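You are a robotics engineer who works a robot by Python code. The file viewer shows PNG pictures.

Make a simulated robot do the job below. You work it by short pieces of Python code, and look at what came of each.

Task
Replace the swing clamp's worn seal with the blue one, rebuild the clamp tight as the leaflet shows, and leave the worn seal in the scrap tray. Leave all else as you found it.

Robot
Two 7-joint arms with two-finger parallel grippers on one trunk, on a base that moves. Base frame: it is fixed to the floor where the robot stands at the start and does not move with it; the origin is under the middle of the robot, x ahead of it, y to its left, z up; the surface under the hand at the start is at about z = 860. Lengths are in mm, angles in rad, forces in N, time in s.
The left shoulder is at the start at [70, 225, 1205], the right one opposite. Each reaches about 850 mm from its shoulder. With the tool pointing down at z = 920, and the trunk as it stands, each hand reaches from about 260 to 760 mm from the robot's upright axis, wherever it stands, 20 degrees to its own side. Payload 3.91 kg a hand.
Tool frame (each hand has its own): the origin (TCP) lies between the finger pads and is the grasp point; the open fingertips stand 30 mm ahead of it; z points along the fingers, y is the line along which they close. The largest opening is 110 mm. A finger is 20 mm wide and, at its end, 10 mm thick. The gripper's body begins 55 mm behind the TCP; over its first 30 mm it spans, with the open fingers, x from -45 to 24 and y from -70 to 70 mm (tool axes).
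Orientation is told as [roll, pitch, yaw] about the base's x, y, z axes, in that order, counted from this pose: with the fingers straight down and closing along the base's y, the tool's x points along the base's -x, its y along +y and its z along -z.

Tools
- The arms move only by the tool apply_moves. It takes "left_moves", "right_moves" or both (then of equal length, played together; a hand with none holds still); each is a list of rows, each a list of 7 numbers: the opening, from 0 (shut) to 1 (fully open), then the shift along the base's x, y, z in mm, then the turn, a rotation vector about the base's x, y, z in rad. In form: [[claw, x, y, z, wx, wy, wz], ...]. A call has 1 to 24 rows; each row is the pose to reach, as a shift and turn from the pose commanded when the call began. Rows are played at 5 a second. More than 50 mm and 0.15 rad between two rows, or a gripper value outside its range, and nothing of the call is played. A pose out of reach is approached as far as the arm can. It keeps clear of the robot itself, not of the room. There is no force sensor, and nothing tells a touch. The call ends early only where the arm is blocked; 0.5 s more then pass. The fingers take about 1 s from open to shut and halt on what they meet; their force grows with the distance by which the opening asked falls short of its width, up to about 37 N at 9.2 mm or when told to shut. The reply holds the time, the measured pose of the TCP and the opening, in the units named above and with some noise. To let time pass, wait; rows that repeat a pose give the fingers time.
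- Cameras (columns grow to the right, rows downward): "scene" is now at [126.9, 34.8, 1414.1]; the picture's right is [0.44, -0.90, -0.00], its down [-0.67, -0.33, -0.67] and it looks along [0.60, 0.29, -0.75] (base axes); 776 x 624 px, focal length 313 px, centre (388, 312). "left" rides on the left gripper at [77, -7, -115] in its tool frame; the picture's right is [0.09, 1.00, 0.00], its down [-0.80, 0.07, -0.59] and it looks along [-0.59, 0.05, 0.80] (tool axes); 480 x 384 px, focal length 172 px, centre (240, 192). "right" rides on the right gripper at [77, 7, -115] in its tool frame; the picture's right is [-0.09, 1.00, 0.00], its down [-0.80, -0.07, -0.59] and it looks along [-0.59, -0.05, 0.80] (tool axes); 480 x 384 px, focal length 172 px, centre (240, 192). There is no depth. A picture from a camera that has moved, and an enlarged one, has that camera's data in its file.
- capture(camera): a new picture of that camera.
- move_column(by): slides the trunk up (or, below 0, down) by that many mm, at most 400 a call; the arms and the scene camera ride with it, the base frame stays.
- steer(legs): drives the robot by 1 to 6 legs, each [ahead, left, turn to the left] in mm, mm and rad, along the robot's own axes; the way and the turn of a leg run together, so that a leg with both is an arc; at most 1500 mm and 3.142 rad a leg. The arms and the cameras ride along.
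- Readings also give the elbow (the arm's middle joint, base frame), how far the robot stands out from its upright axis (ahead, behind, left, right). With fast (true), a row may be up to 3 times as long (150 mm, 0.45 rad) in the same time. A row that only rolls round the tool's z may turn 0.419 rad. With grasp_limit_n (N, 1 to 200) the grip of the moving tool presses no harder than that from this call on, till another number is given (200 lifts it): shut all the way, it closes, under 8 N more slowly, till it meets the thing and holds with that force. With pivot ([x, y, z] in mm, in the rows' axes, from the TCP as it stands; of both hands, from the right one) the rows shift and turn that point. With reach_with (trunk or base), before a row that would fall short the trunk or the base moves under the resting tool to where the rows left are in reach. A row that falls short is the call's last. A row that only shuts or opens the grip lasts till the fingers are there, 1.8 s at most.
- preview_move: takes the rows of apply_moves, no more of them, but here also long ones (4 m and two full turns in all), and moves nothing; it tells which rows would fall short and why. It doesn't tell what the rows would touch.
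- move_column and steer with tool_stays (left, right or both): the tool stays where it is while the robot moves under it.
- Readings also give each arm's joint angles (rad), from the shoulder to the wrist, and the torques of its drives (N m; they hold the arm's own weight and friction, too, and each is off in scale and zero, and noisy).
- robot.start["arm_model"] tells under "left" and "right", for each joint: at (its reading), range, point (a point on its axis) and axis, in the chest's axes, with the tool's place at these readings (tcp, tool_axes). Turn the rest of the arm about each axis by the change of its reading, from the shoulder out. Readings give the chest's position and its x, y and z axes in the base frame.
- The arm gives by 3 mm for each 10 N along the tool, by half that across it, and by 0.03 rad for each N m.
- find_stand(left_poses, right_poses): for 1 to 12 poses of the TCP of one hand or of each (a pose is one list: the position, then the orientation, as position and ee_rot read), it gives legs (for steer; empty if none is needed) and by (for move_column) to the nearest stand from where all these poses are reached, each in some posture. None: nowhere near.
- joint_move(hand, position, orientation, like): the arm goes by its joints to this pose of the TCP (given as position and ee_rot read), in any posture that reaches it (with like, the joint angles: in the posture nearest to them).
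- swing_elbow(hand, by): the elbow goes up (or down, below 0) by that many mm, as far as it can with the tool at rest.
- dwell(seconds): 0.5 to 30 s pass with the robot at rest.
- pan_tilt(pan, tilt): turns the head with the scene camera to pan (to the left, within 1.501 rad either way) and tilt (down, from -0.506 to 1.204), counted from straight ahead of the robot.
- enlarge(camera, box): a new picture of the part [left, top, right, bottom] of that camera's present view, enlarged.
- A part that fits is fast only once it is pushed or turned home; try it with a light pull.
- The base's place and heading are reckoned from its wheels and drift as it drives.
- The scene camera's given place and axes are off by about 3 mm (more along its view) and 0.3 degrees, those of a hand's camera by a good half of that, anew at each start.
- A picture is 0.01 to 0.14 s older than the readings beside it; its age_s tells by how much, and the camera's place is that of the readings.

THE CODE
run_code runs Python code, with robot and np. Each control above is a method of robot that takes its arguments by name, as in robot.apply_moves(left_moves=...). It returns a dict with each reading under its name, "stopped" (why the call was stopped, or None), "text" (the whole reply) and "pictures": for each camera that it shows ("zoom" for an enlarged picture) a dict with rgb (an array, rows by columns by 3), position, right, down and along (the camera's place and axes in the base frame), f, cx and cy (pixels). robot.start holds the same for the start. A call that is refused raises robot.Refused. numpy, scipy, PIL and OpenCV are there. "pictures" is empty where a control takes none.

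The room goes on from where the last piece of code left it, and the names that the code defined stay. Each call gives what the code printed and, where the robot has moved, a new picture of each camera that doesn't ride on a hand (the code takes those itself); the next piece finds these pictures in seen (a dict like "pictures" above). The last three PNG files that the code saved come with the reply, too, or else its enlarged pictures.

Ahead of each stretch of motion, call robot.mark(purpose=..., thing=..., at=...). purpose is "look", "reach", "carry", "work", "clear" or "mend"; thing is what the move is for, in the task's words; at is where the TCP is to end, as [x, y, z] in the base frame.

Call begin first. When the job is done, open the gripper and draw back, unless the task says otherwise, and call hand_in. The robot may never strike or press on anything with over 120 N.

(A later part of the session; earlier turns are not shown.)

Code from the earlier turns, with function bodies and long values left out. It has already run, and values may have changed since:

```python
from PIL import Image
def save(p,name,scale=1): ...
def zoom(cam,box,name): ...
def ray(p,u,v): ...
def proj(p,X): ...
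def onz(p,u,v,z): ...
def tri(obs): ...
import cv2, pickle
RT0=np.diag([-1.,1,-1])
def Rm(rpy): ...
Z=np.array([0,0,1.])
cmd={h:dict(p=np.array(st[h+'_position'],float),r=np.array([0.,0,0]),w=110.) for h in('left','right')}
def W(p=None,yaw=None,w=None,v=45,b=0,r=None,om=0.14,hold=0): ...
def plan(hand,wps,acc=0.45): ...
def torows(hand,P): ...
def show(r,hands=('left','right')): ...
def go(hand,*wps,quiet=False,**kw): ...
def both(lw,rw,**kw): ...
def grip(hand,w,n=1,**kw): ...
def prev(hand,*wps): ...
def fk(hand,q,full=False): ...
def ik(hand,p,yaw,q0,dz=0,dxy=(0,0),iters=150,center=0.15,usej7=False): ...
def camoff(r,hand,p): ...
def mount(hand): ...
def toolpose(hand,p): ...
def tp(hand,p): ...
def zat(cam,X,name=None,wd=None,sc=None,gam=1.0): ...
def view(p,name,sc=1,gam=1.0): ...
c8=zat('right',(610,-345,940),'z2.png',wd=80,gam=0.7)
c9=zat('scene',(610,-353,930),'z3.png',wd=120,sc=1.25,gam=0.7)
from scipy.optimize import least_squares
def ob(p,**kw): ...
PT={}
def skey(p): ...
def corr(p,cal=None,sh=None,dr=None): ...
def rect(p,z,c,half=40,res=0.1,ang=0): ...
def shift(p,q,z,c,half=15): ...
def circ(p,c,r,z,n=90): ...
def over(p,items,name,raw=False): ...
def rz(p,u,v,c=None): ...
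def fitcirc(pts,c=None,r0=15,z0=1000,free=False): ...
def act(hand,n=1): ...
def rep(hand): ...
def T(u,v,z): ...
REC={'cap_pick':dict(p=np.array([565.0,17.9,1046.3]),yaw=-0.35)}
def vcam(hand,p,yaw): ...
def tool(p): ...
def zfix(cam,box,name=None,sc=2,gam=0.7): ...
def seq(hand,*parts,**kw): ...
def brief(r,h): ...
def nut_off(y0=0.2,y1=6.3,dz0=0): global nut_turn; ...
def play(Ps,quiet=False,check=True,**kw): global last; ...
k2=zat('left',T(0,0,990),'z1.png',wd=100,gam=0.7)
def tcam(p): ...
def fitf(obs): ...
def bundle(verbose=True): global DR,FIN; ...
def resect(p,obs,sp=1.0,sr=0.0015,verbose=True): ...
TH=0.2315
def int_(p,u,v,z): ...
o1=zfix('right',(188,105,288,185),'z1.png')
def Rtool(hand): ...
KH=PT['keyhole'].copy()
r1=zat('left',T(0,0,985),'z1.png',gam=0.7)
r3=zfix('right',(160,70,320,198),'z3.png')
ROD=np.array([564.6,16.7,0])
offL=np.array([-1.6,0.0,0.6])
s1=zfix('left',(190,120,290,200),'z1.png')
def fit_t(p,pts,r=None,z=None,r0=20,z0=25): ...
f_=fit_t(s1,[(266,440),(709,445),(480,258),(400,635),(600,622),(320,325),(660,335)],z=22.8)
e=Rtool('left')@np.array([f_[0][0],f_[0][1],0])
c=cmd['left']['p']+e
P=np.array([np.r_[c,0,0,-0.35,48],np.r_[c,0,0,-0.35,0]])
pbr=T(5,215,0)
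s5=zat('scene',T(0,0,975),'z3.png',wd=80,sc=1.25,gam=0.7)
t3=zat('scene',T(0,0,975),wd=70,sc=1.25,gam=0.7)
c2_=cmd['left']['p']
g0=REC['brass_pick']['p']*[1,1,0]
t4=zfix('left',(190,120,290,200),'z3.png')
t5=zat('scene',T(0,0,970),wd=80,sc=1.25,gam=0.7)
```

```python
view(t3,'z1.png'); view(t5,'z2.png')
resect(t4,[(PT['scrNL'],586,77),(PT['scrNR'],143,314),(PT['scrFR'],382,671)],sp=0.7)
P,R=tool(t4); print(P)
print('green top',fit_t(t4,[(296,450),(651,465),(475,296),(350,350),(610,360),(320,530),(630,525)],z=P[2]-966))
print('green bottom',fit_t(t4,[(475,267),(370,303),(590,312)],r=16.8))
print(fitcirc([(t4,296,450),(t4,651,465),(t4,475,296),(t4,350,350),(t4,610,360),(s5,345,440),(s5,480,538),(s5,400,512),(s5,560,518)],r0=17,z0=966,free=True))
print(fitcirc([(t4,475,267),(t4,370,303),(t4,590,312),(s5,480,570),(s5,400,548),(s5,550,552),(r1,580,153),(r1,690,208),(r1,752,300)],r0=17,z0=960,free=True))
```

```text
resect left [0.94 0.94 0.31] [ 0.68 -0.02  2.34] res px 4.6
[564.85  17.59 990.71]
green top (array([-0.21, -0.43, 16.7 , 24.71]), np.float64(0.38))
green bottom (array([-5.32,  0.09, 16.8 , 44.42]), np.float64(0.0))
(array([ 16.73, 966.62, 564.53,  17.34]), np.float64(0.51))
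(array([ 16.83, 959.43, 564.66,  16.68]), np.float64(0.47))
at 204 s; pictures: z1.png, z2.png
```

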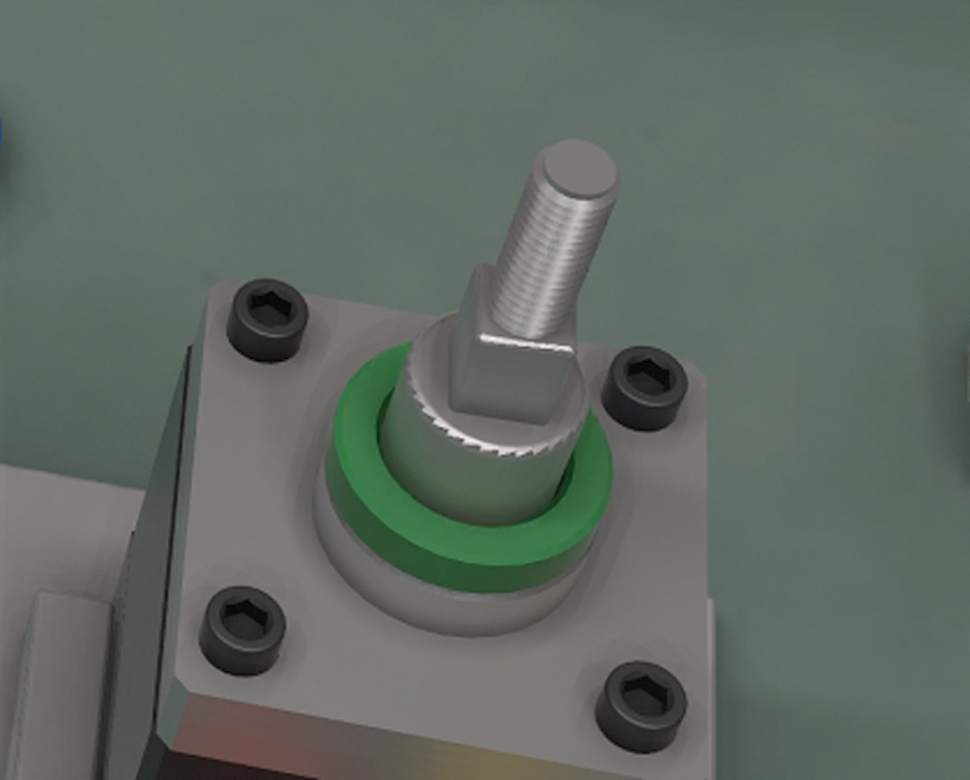

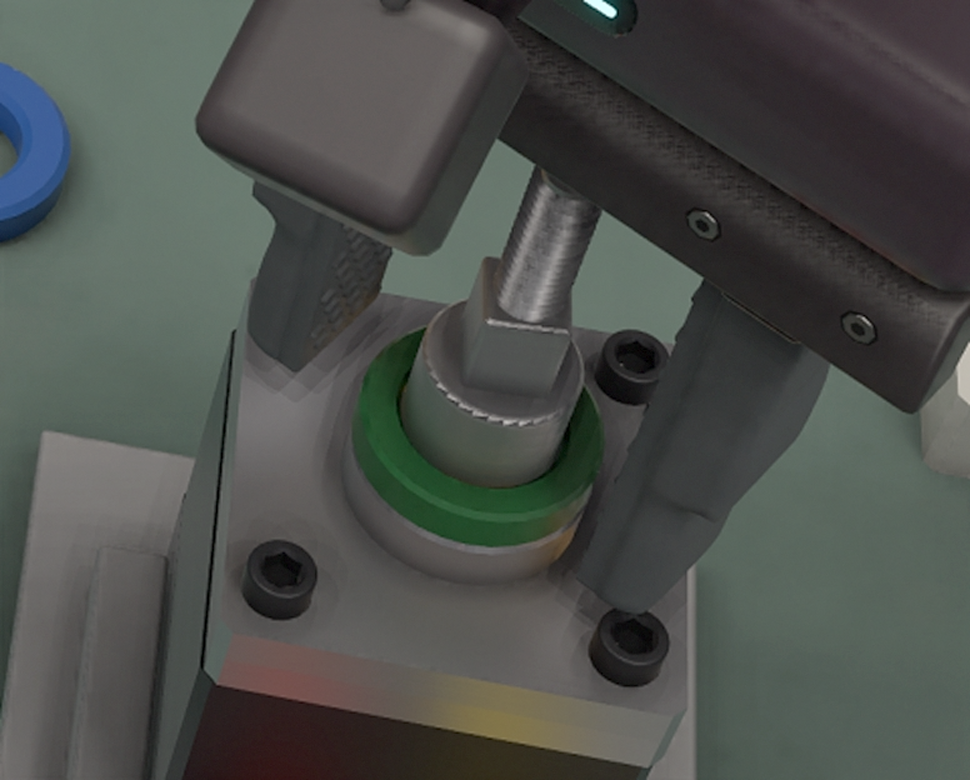

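```python
grip('left',0)
c=cmd['left']['p'].copy(); REC['green_pick']=dict(p=c.copy(),yaw=-0.35)
u1=zfix('left',(190,120,290,200),'z1.png')
pgr=T(5,140,0)
robot.mark(purpose='carry',thing='green ring',at=(pgr+891.5*Z).tolist())
go('left',W(c+[0,0,8],v=5))
u2=zfix('left',(190,120,290,200),'z2.png')
u3=zat('scene',T(0,0,970),'z3.png',wd=80,sc=1.25,gam=0.7)
```

```text
left t 205.1 p [563.9, 18.2, 991.6] d [-2.1  0.7  1.6] rot [0.004, 0.0, -0.348] w 32.0 
   q [2.122, 0.22, -2.084, 1.717, -1.115, 0.469, 2.693] tq [15.75, 2.73, 6.56, -3.96, -0.13, 0.03, 0.02]
left t 206.0 p [563.6, 18.0, 999.5] d [-2.4  0.5  1.5] rot [0.004, 0.002, -0.347] w 32.0 
   q [2.135, 0.22, -2.075, 1.712, -1.129, 0.485, 2.688] tq [16.41, 2.89, 6.71, -4.28, -0.08, 0.01, 0.04]
at 206 s; pictures: scene, z1.png, z2.png, z3.png
```

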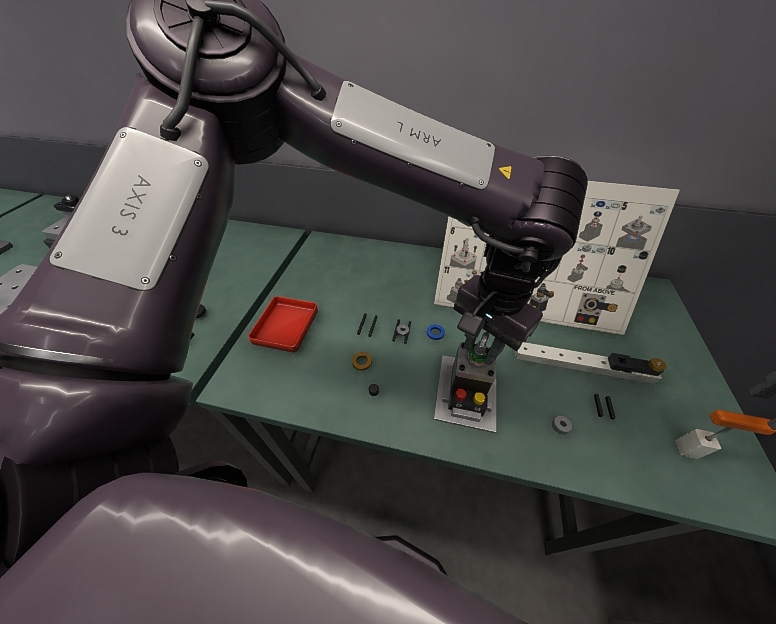

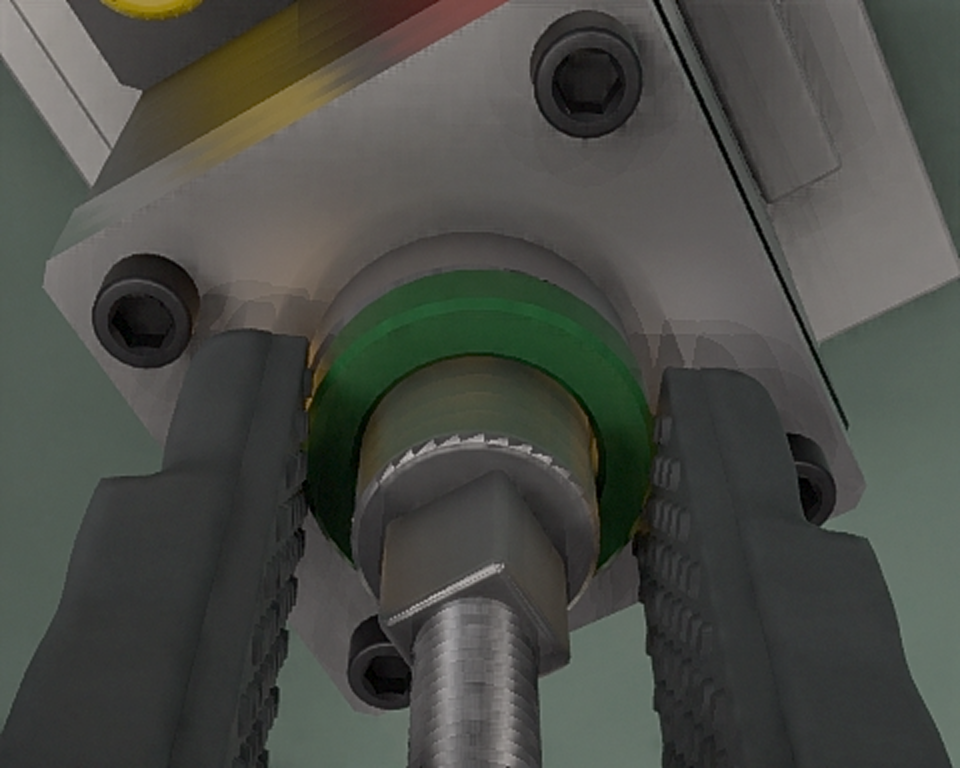

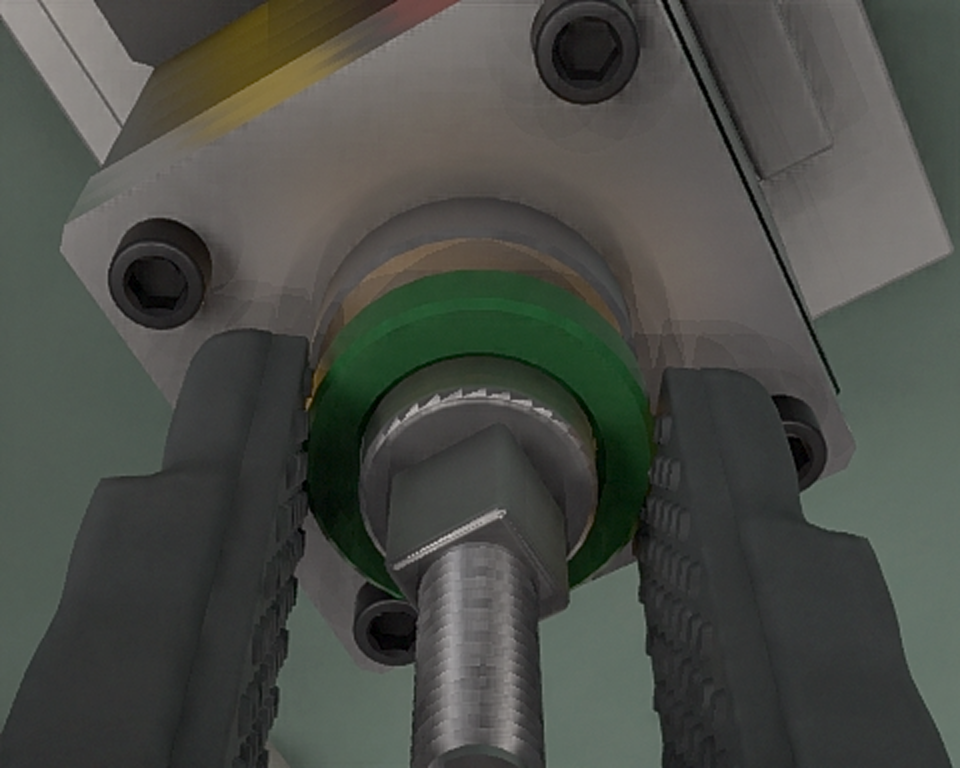

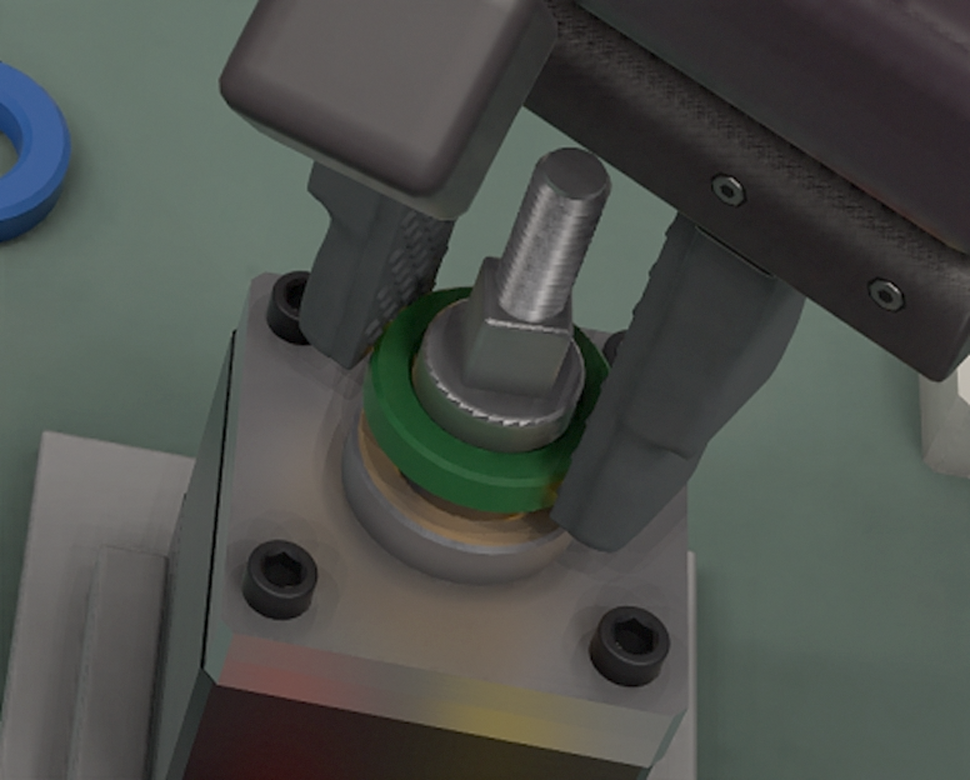

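```python
go('left',W(c+[0,0,24],v=10),W(c+[0,0,62],v=24),W(c+[0,0,86],b=14),W(T(5,110,1060),b=45),W(pgr-offL+[0,0,935],b=30),W(pgr-offL+[0,0,898],v=30),W(pgr-offL+[0,0,891.2],v=7)); rep('left')
REC['green_put']=dict(p=cmd['left']['p'].copy(),yaw=-0.35)
u4=zfix('left',(190,120,290,200),'z1.png')
robot.mark(purpose='clear',thing='green ring',at=T(5,215,1005).tolist())
grip('left',44,quiet=True)
u5=zfix('left',(190,120,290,200),'z2.png')
print(proj(vcam('left',T(5,215,1005),-0.1),[PT['scr'+k] for k in('NL','NR','FR','FL')]+[T(0,0,1022)]))
c2_=cmd['left']['p']
go('left',W(c2_+[0,0,30],b=16),W(T(5,215,1005),yaw=-0.1,w=48))
u6=zat('left',T(0,0,965),'z3.png',wd=100,gam=0.7)
```

```text
left t 208.9 p [535.8, 155.4, 891.8] d [-3.   1.   1.2] rot [0.002, 0.002, -0.348] w 32.0 
   q [1.939, 0.637, -2.199, 1.932, -1.094, 0.134, 2.459] tq [15.09, -1.18, 6.51, -1.94, 0.02, -0.11, 0.04]
left cam-TCP [537.1  154.56 891.88] minus cmd [-1.75  0.15  1.28] rp [0.1 0.3] dyaw 2.4
[[ 65.33 172.13]
 [ 30.59 180.96]
 [ 65.56 211.02]
 [ 96.7  204.23]
 [  3.72 238.55]]
left t 212.0 p [519.2, 228.6, 1006.9] d [-0.8  1.2  1.9] rot [-0.001, 0.004, -0.103] w 47.6 
   q [2.232, 0.923, -2.14, 2.065, -1.37, 0.326, 2.532] tq [11.89, -4.23, 7.15, -3.14, 0.13, -0.1, 0.04]
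at 212 s; pictures: scene, z1.png, z2.png, z3.png
```

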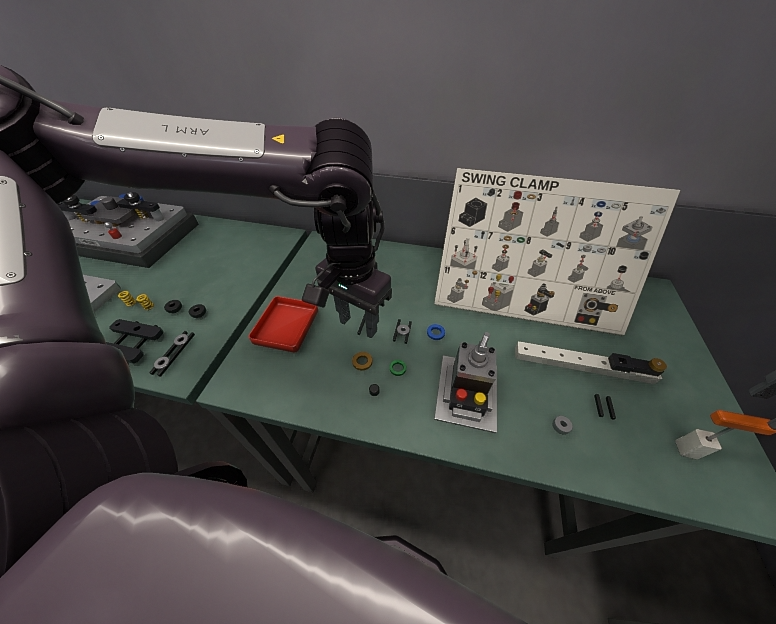

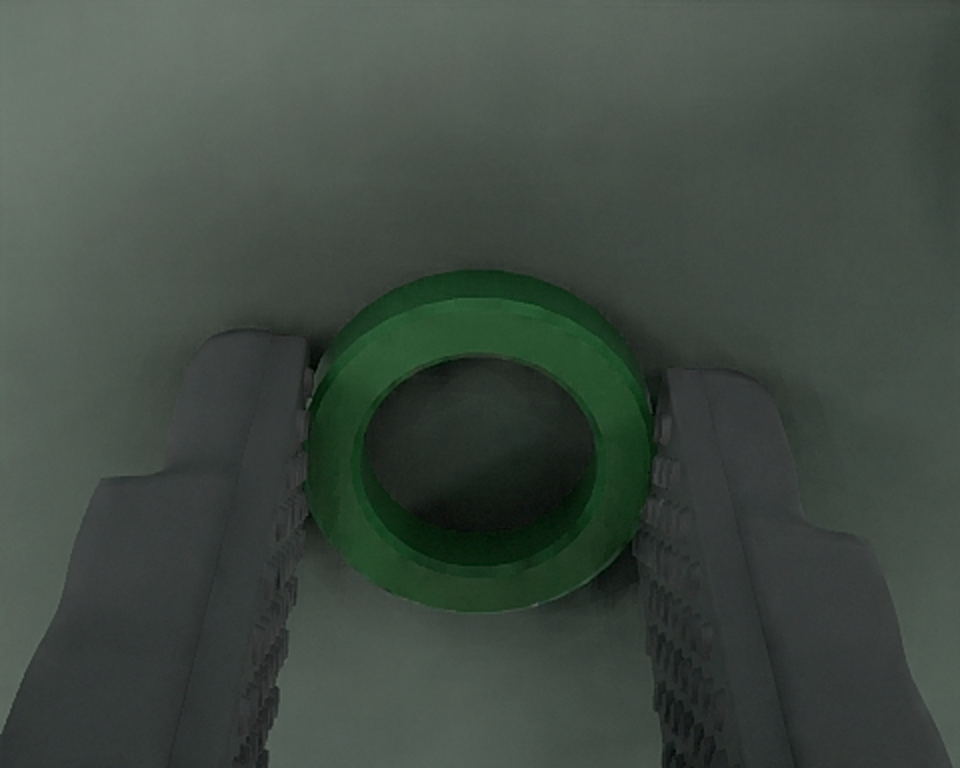

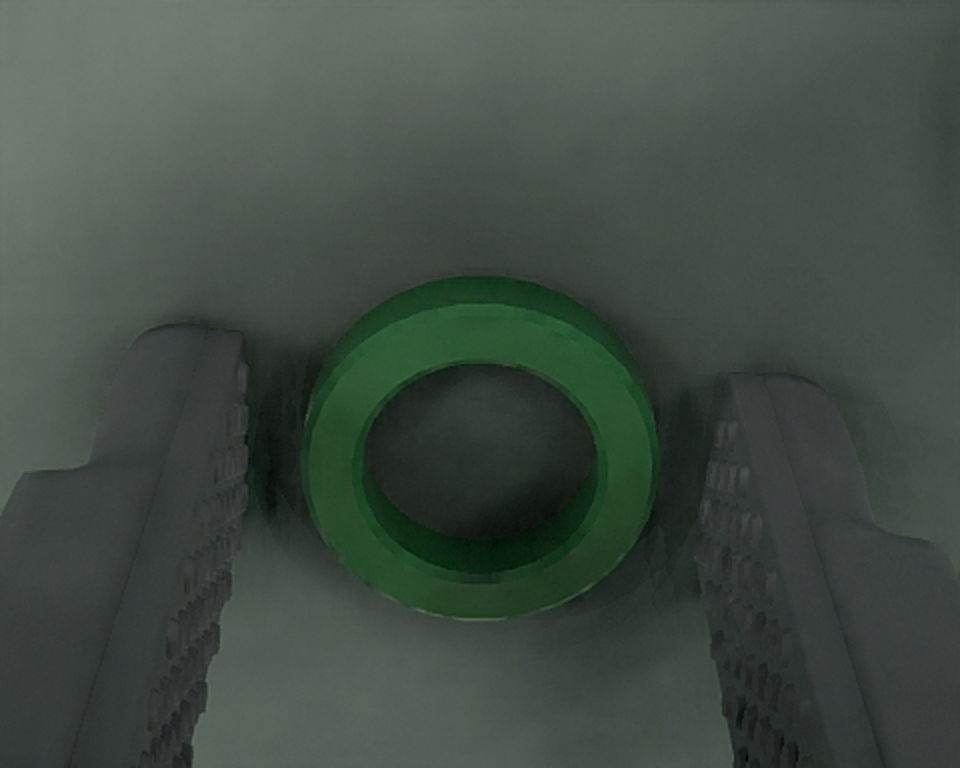

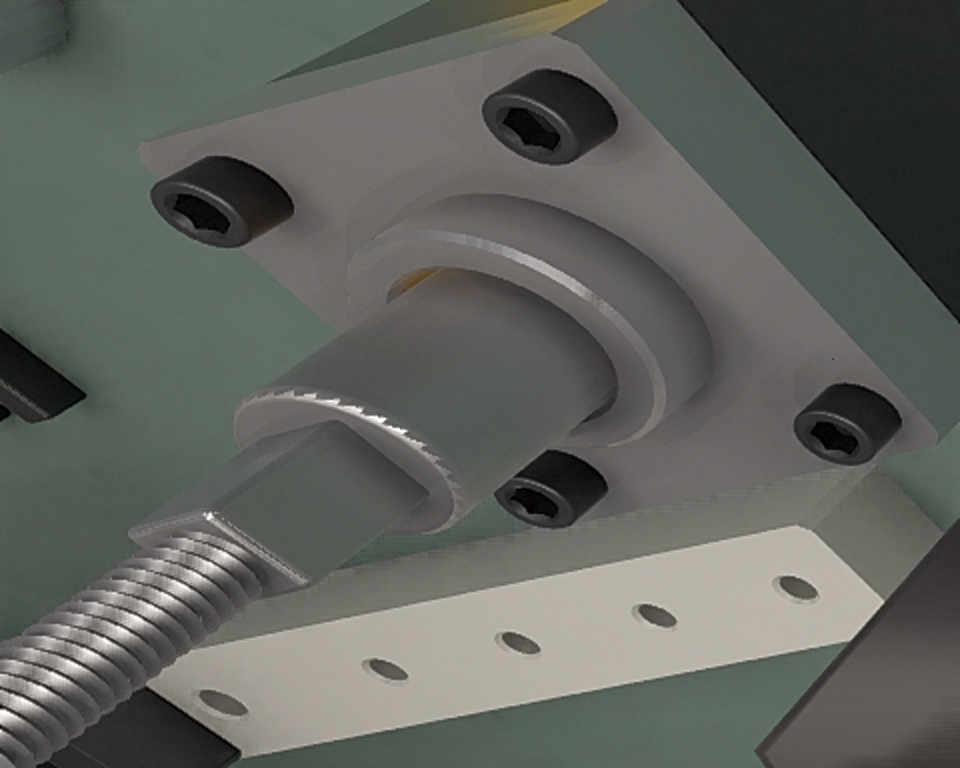

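```python
v1=zat('scene',T(0,0,955),wd=65,sc=1.5,gam=0.6)
ob(u6,scrNL=(528,130),scrNR=(198,214),scrFL=(833,437),scrFR=(534,502),h1=(796,588),h2=(655,616),h3=(518,643),h4=(385,670),h5=(221,703))
ob(t3,scrFL=(271,308),scrNL=(245,619),scrNR=(644,693),scrFR=(648,377),stud3=(581,169))
bundle(False)
SC={k:PT['scr'+k].copy() for k in('NL','NR','FR','FL')}; print(SC)
rows=[]
for p in (t3,u6,o1,k2):
    rows.append(np.hstack([np.clip(rect(corr(p),SC[k][2],SC[k],half=7,res=0.06,ang=TH)*1.5,0,255).astype(np.uint8) for k in SC]))
Image.fromarray(np.vstack(rows)).save('z1.png')
v2=zfix('right',(200,105,290,177),'z2.png')
v3=zat('scene',KH+[0,0,50],'z3.png',wd=100,sc=1.25,gam=0.7)
```

```text
cost 104.3 n 400 finger [ 9.07  0.92 29.64]
scene [2.32 0.9  2.72] [ 3.29 -2.5  -4.96] sd [0.69 0.76 0.82] [1.24 1.27 0.97]
left [-0.03 -0.15  1.37] [-3.97  1.19 -1.48] sd [0.17 0.42 0.57] [1.09 0.96 0.93]
right [-0.86  0.08 -0.79] [-0.92  2.08 -1.61] sd [0.2  0.41 0.49] [1.06 1.07 0.9 ]
axis [564.32  17.22 955.12] angle 0.2323983127575689
{'NL': array([535.54,  34.97, 955.1 ]), 'NR': array([546.5 , -11.56, 955.2 ]), 'FR': array([593.16,  -0.5 , 955.07]), 'FL': array([582.07,  45.98, 955.12])}
at 212 s; pictures: z1.png, z2.png, z3.png
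```

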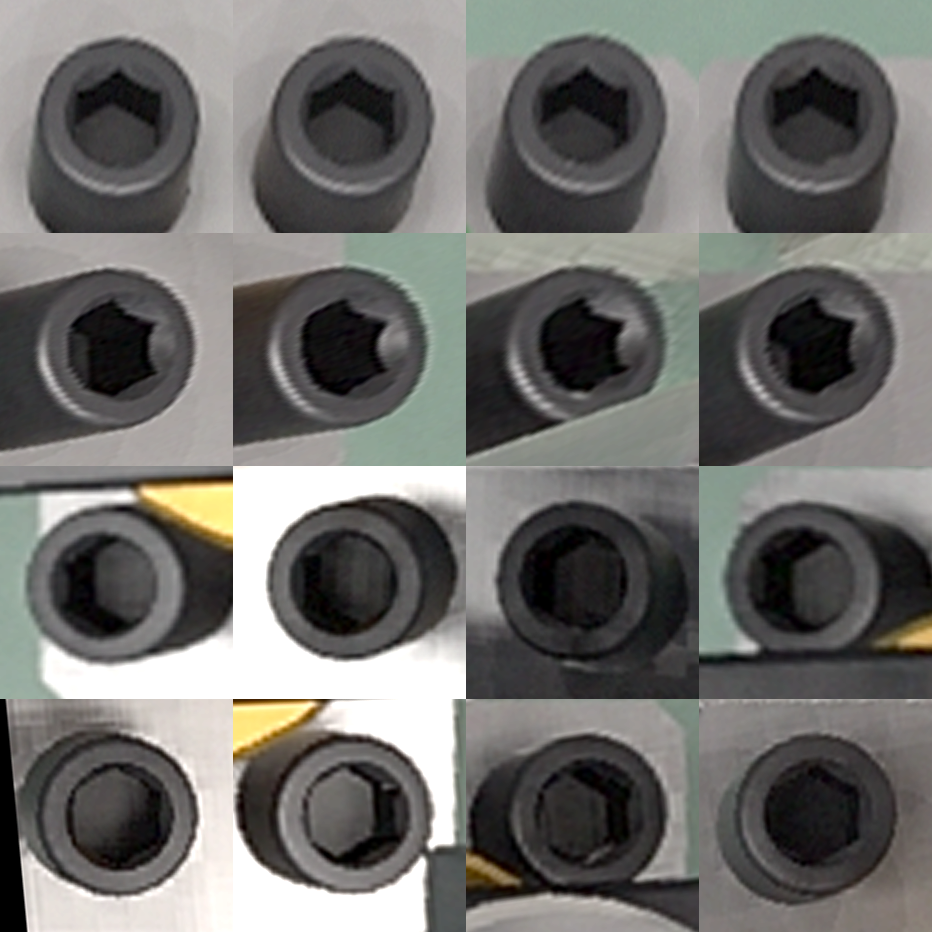

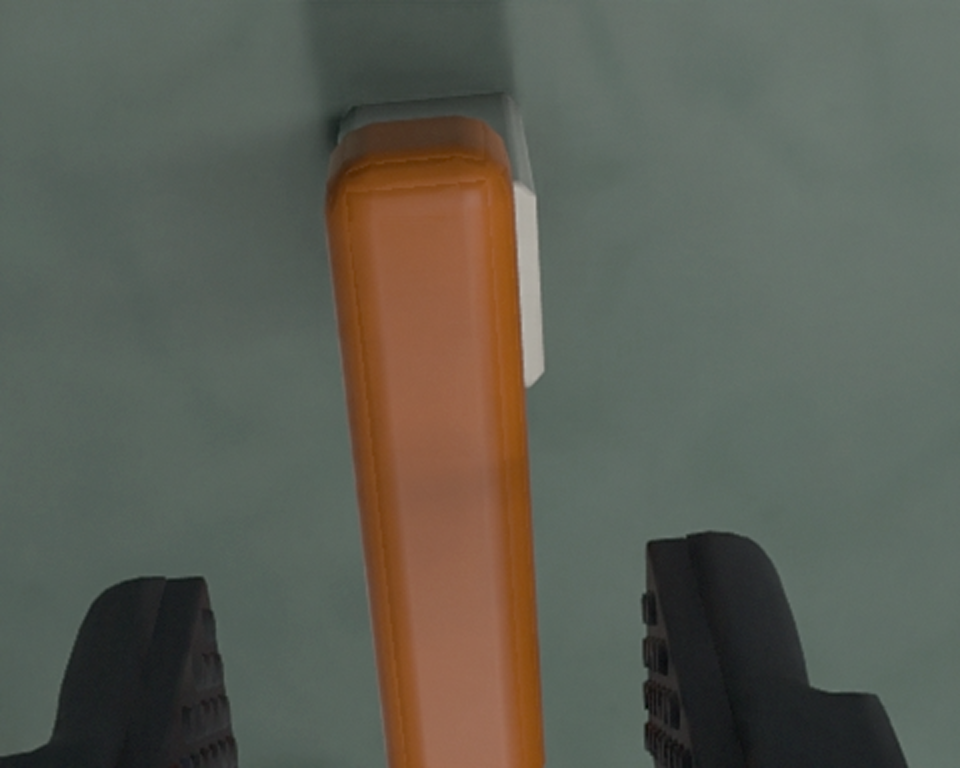

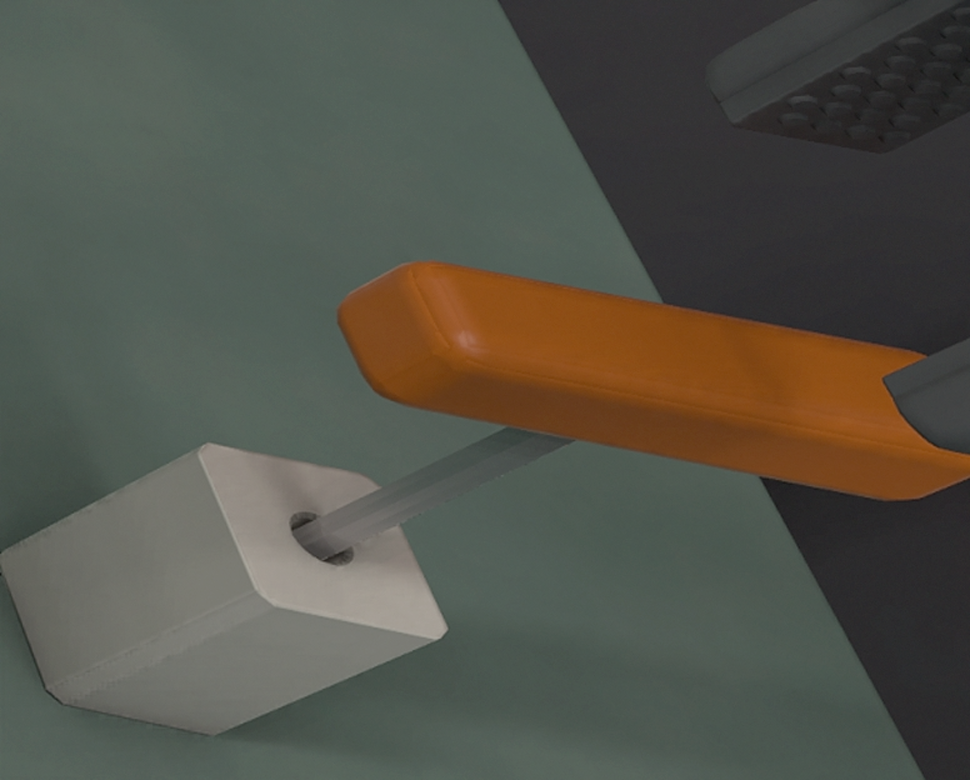

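```python
def orange(p,excl=None):
    im=cv2.GaussianBlur(p['rgb'],(0,0),1).astype(float); s=(im[...,0]-im[...,2])/(im[...,0]+im[...,2]+10)
    m=((s>0.17)&(im[...,0]>im[...,1]*1.15)).astype(np.uint8)
    cs,_=cv2.findContours(m,cv2.RETR_EXTERNAL,cv2.CHAIN_APPROX_NONE); c=max(cs,key=len)[:,0]+0.5
    H,Wd=m.shape; c=c[(c[:,0]>3)&(c[:,0]<Wd-3)&(c[:,1]>3)&(c[:,1]<H-3)]
    if excl: c=c[~excl(c)]
    return c[::max(1,len(c)//70)]
def rays(p,uv):
    d=p['along']+np.outer((uv[:,0]-p['cx'])/p['f'],p['right'])+np.outer((uv[:,1]-p['cy'])/p['f'],p['down']); return np.tile(p['position'],(len(d),1)),d/np.linalg.norm(d,axis=1)[:,None]
def boxdist(O,D,c,R,h):
    o=(O-c)@R; d=D@R; t0=-(o*d).sum(1); lo=t0-60; hi=t0+60
    def sd(t):
        q=np.abs(o+d*t[:,None])-h; return np.linalg.norm(np.maximum(q,0),axis=1)+np.minimum(q.max(1),0)
    for i in range(45):
        a=lo+(hi-lo)*0.382; b=lo+(hi-lo)*0.618; k=sd(a)<sd(b); hi=np.where(k,b,hi); lo=np.where(k,lo,a)
    return sd((lo+hi)/2)
views=[(r3,None),(c8,None),(c9,None),(v3,lambda c:c[:,0]>870)]
OD=[rays(corr(p),orange(p,e)) for p,e in views]
def f(x):
    R=Rm(x[3:6]); sh=x[10:].reshape(-1,3)
    return np.r_[np.concatenate([boxdist(O+sh[i],D,x[:3],R,x[6:9]-x[9])-x[9] for i,(O,D) in enumerate(OD)])/0.5,(sh/0.7).ravel()]
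s=least_squares(f,np.r_[611,-352,975,0,0,TH,8,38,9,3.5,np.zeros(12)],loss='soft_l1',diff_step=1e-5); x=s.x
print(x[:3],x[3:6].round(4).tolist(),x[6:10],x[10:],np.abs(s.fun).mean())
KEY=dict(c=x[:3].copy(),r=x[3:6].copy(),h=x[6:9].copy(),rad=x[9]); print('hole',PT['keyhole'],'axis at hole',x[:3]-Rm(x[3:6])[:,2]*(x[2]-PT['keyhole'][2]))
print('in tool',tool(r3)[1].T@(x[:3]-(tool(r3)[0]+x[10:13])), 'off',tool(r3)[0]+x[10:13]-cmd['right']['p'])
```

```text
[ 610.92 -351.69  974.47] [0.003, 0.006, 0.2334] [ 8.8  35.85 10.06  4.96] [-0.51 -0.96 -0.07 -0.14  0.27  0.07  0.5   0.23 -0.05  0.15  0.09  0.05] 0.1635603402197354
hole [ 611.25 -352.15  908.91] axis at hole [ 610.5  -351.59  908.91]
in tool [-0.87  1.66 67.56] off [ 1.92 -0.53  0.02]
at 212 s; pictures: none, as the robot has not moved
```

```python
offR=np.array([1.6,-0.4,0.0])
kp=KEY['c']+[0,0,15]
robot.mark(purpose='reach',thing='hex key',at=kp.tolist())
go('right',W(kp-offR+[0,0,38],yaw=0.9,w=92,om=0.25,b=8),W(kp-offR,yaw=0.233,w=86,om=0.2,v=14),fast=True); rep('right')
w1=zfix('right',(150,90,330,234),'z1.png')
w2=zat('scene',KH+[0,0,50],'z2.png',wd=110,sc=1.25,gam=0.7)
uv=orange(w1); O,D=rays(tcam(w1),uv); print(len(uv))
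```

```text
right t 214.3 p [609.4, -351.4, 989.1] d [ 0.1 -0.1 -0.4] rot [-0.001, 0.001, 0.237] w 86.8 
   q [2.121, 0.901, -2.211, 1.587, -1.372, 0.325, 1.943] tq [15.38, -4.79, 7.52, -1.97, -0.12, -0.15, -0.31]
right cam-TCP [ 610.87 -351.83  989.69] minus cmd [ 1.55 -0.54  0.22] rp [-3.   0.4] dyaw 5.2
71
at 214 s; pictures: scene, z1.png, z2.png
```

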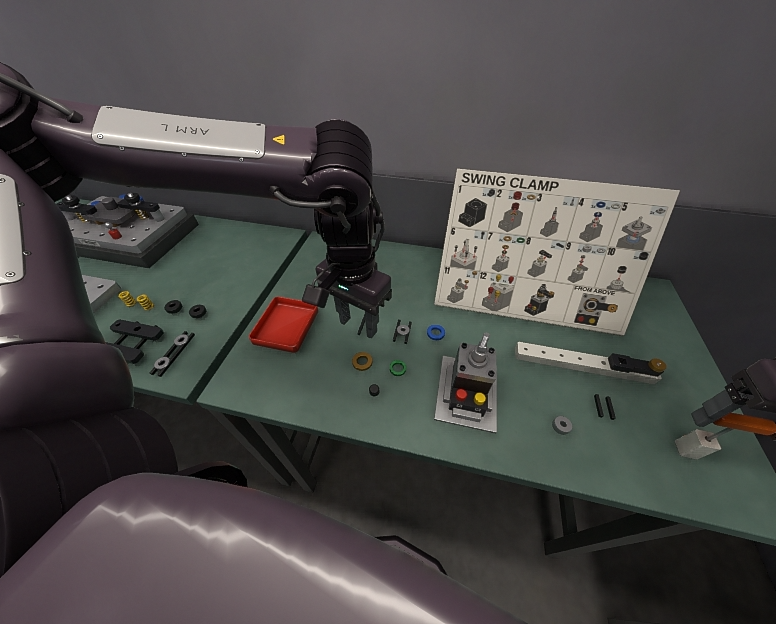

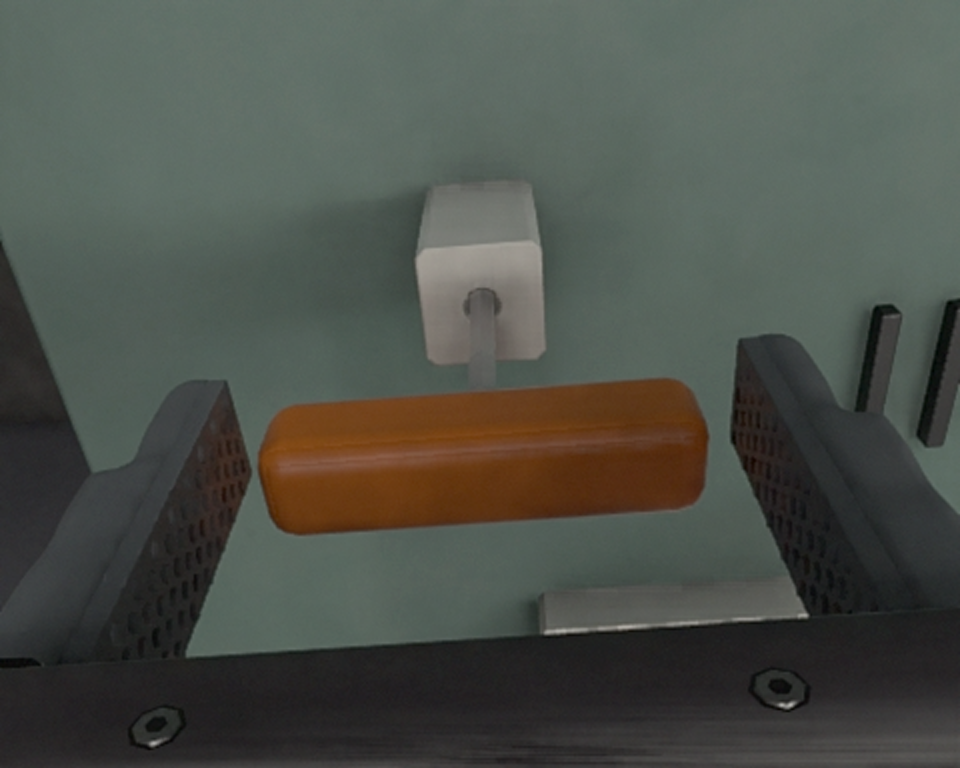

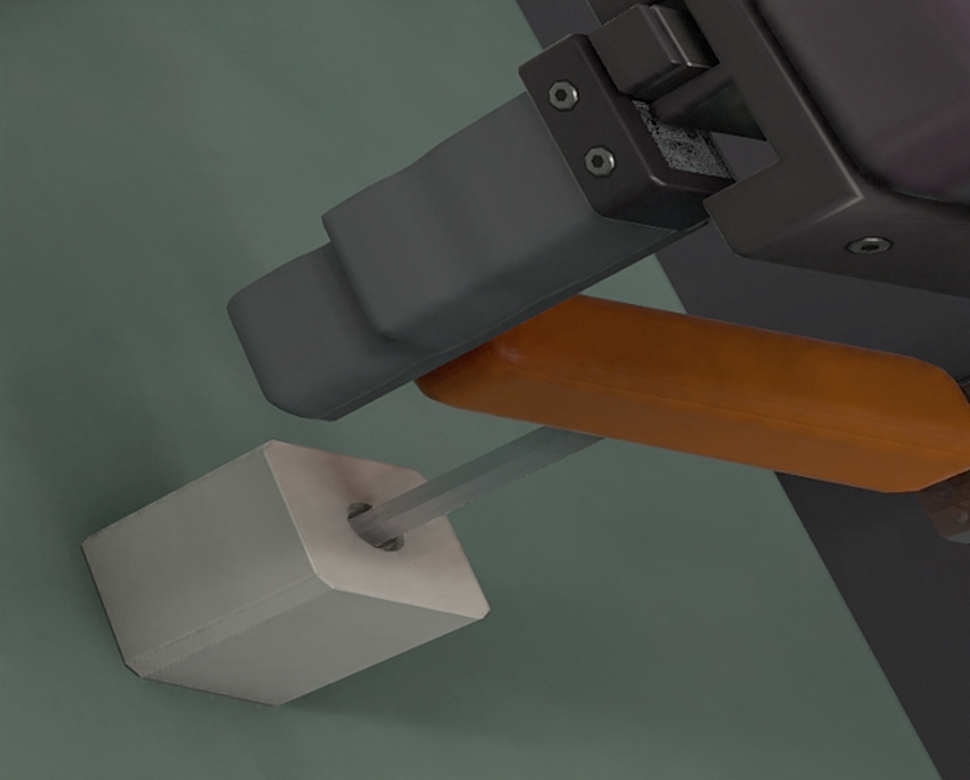

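```python
def fitkey(p,excl=None,z=None):
    O,D=rays(tcam(p),orange(p,excl)); h=KEY['h']; rad=KEY['rad']
    def f(x): return np.r_[(boxdist(O,D,x[:3],Rm(x[3:6]),h-rad)-rad)/0.3,(x[2]-(15 if z is None else z))/0.3,x[3]/0.005,x[4]/0.005]
    s=least_squares(f,[0,0,15,0,0,0],loss='soft_l1',diff_step=None,x_scale=[1,1,1,.01,.01,.01]); return s.x,np.abs(s.fun).mean()*0.3
x,e=fitkey(w1); print(x.round(3).tolist(),e)
print('hole in tool',int_(w1,482,305,989.5-908.9))
```

```text
[-1.751, -0.323, 15.634, 0.001, -0.003, 0.006] 0.08150078931091483
hole in tool [-1.58 -0.22 80.6 ]
at 214 s; pictures: none, as the robot has not moved
```

```python
c=cmd['right']['p']+Rtool('right')@np.array([-1.7,-0.3,0])
play({'right':np.array([np.r_[c,0,0,0.233,80],np.r_[c,0,0,0.233,78]])},quiet=True)
w3=zfix('right',(150,90,330,234)); x,e=fitkey(w3); print(x.round(3).tolist(),e)
if abs(x[0])<0.6:
    grip('right',0)
    w4=zfix('right',(150,90,330,234),'z1.png')
    x,e=fitkey(w4,lambda c:(c[:,0]<285)|(c[:,0]>680)); print(x.round(3).tolist(),e)
```

```text
[4.152, -0.837, 7.828, 0.001, -0.208, 0.01] 0.9757512608735062
at 215 s; pictures: scene, 387_zoom.png
```

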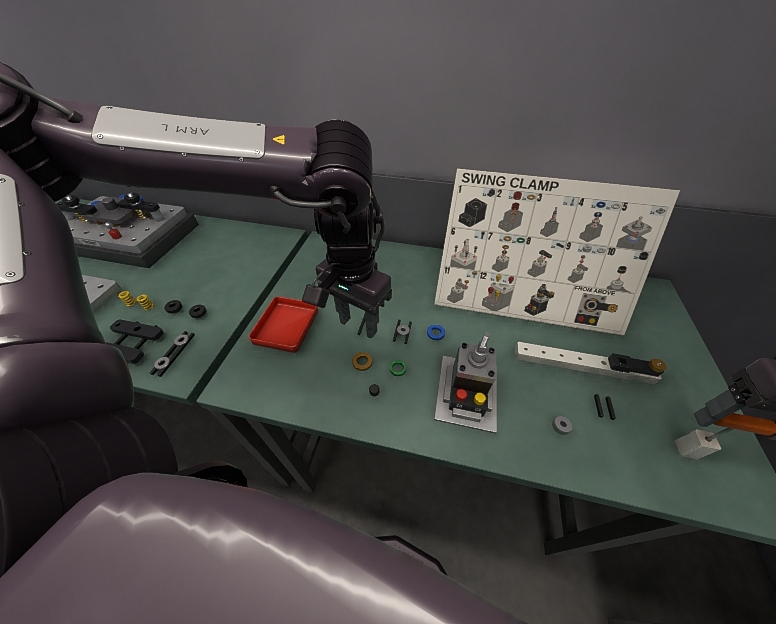

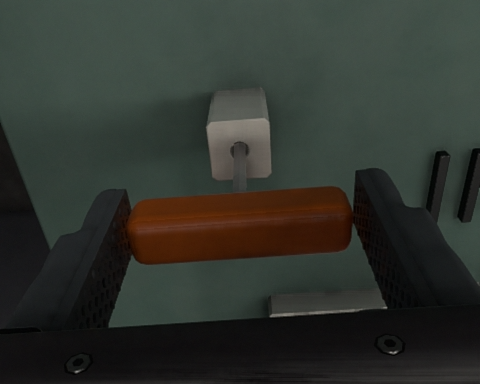

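```python
ex=lambda c:(c[:,0]<290)|(c[:,0]>670)
x,e=fitkey(w3,ex,z=15.6); print(x.round(3).tolist(),e, int_(w3,480,298,80.6))
if abs(x[0])<0.7:
    grip('right',0)
    w4=zfix('right',(150,90,330,234),'z1.png')
    x,e=fitkey(w4,ex,z=15.6); print(x.round(3).tolist(),e)
```

```text
[-0.865, -1.33, 16.092, 0.001, -0.002, 0.007] 0.07300819867622944 [ 0.08 -0.52 80.6 ]
at 215 s; pictures: none, as the robot has not moved
```

```python
grip('right',0)
w4=zfix('right',(150,90,330,234),'z1.png')
c=cmd['right']['p'].copy(); REC['key_pick']=dict(p=c.copy(),yaw=0.233)
robot.mark(purpose='carry',thing='hex key',at=(SC['NL']+[0,0,125]).tolist())
go('right',W(c+[0,0,62],v=22))
w5=zfix('right',(200,100,280,164),'z2.png')
w6=zat('scene',KH+[0,0,30],'z3.png',wd=80,sc=1.25,gam=0.7)
```

```text
right t 216.6 p [610.6, -351.0, 989.4] d [-0.4  0.2 -0.1] rot [0.001, 0.0, 0.239] w 70.8 
   q [2.117, 0.899, -2.208, 1.58, -1.368, 0.325, 1.941] tq [14.38, -5.55, 7.97, -1.94, 0.13, -0.18, -0.19]
right t 217.8 p [609.9, -350.7, 1051.2] d [-1.1  0.5 -0.3] rot [0.002, -0.002, 0.239] w 70.8 
   q [2.323, 0.831, -2.327, 1.573, -1.41, 0.476, 1.925] tq [14.72, -5.79, 7.89, -3.03, -0.19, -0.17, -0.28]
at 218 s; pictures: scene, z1.png, z2.png, z3.png
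```

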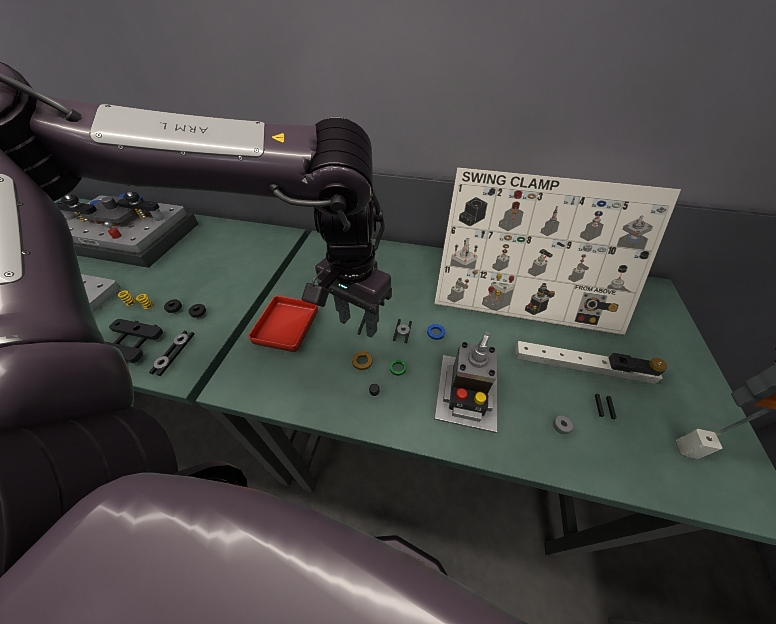

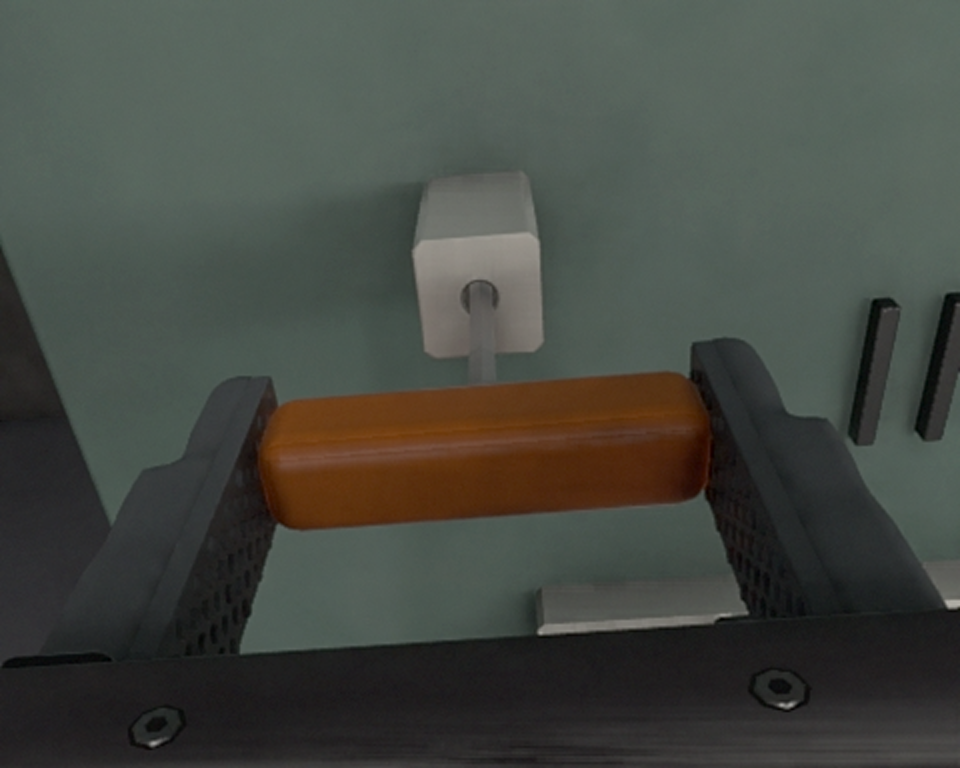

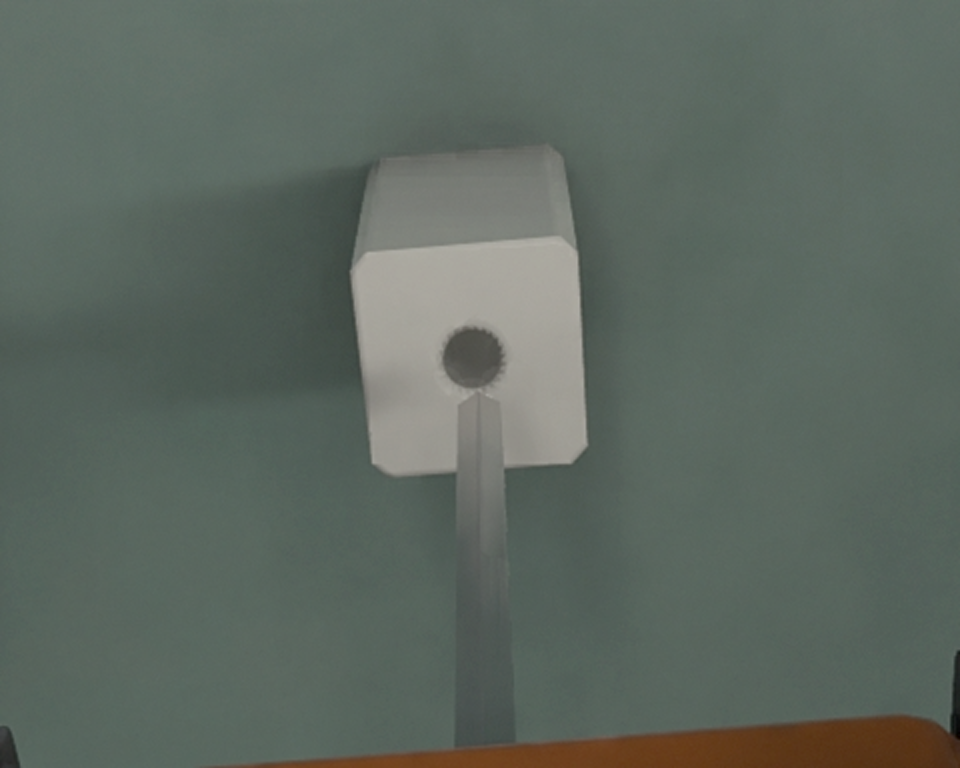

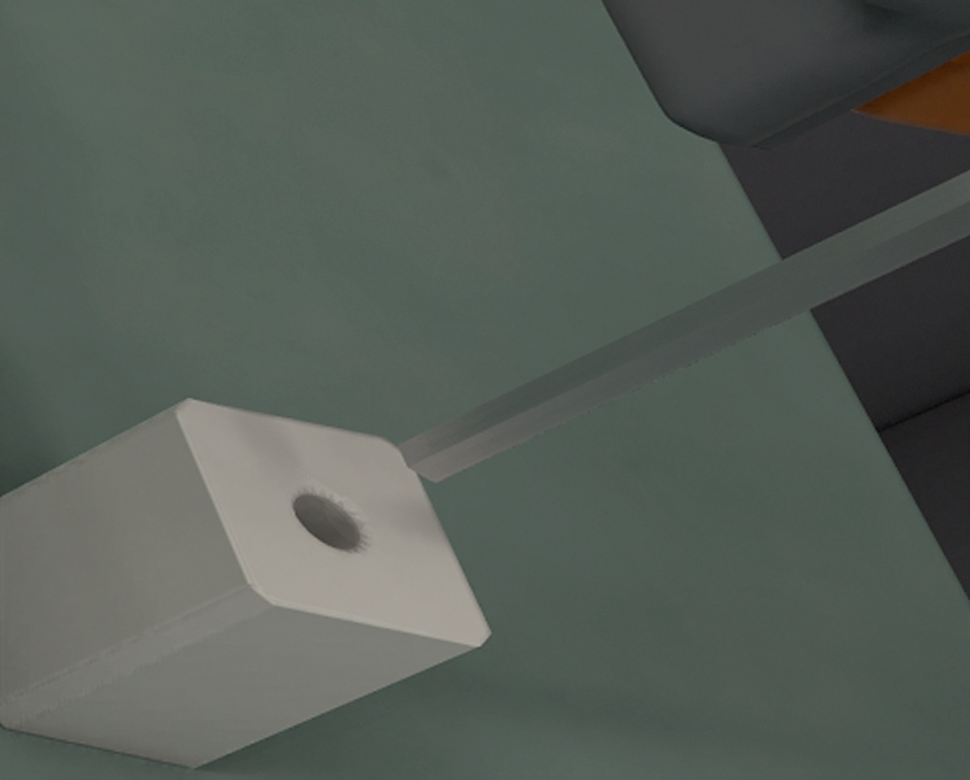

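```python
ob(w5,keyhole=(474,358)); ob(w6,keyhole=(330,519)); ob(w1,keyhole=(482,305)); bundle(False); print(PT['keyhole'])
X,e=tri([(corr(w5),478,393),(corr(w6),437,483)]); P,R=tool(w5); tv=R.T@(X-P); print(X,e,tv,P)
for u,v in((478,393),(458,404),(500,401)): print(int_(w5,u,v,tv[2]))
x,e=fitkey(w4,ex,z=15.6); print(x.round(3).tolist(),e)
```

```text
cost 105.9 n 406 finger [ 9.09  0.92 29.64]
scene [2.38 0.9  2.76] [ 3.29 -2.58 -5.25] sd [0.68 0.76 0.81] [1.23 1.25 0.9 ]
left [-0.04 -0.17  1.33] [-4.05  1.28 -1.68] sd [0.17 0.42 0.57] [1.08 0.94 0.9 ]
right [-0.87  0.05 -0.81] [-1.05  2.17 -1.78] sd [0.2  0.41 0.49] [1.05 1.06 0.87]
axis [564.32  17.24 955.21] angle 0.23263591241559908
[ 611.22 -351.83  909.3 ]
[ 609.6 -351.7  926.6] [0.34 0.34] [  1.83  -0.71 125.05] [ 610.81 -350.78 1051.66]
[  1.51  -0.6  125.05]
[  0.45  -3.03 125.05]
[  0.38   1.86 125.05]
[-0.902, 0.374, 16.084, 0.001, -0.002, 0.001] 0.07753114355960307
at 218 s; pictures: none, as the robot has not moved
```

```python
SC={k:PT['scr'+k].copy() for k in('NL','NR','FR','FL')}
KT=np.array([-1.05,-0.6,125.0]); offR=np.array([0.3,0.2,-0.1])
def tcp_for(tip,yaw): return np.asarray(tip)-Rm([0,0,yaw])@RT0@KT
YK=0.229
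robot.mark(purpose='carry',thing='hex key to the near right screw',at=tcp_for(SC['NR'],YK).tolist())
h_=tcp_for(SC['NR'],YK)-offR
go('right',W([595,-280,1085],b=50),W(h_+[2,-25,28],b=22,yaw=YK),W(h_+[0,0,10],b=4,v=25),W(h_+[0,0,3],v=10)); rep('right')
TB=(200,100,280,164)
x1=zfix('right',(215,116,265,156),'z1.png',gam=0.6)
x2=zat('left',SC['NR']+3*Z,'z2.png',wd=50,gam=0.6)
x3=zat('scene',SC['NR']+3*Z,'z3.png',wd=40,sc=1.25,gam=0.6)
```

```text
right t 220.5 p [545.2, -9.0, 1083.6] d [0.1 2.4 0.2] rot [-0.003, 0.001, 0.227] w 70.8 
   q [2.29, 0.164, -1.972, 1.679, -1.227, 0.67, 2.829] tq [15.27, 2.7, 6.59, -3.98, -0.19, -0.23, -0.21]
right cam-TCP [ 545.71   -8.54 1084.21] minus cmd [0.65 2.85 0.82] rp [-3.2  0.2] dyaw -1.2
at 220 s; pictures: scene, z1.png, z2.png, z3.png
```

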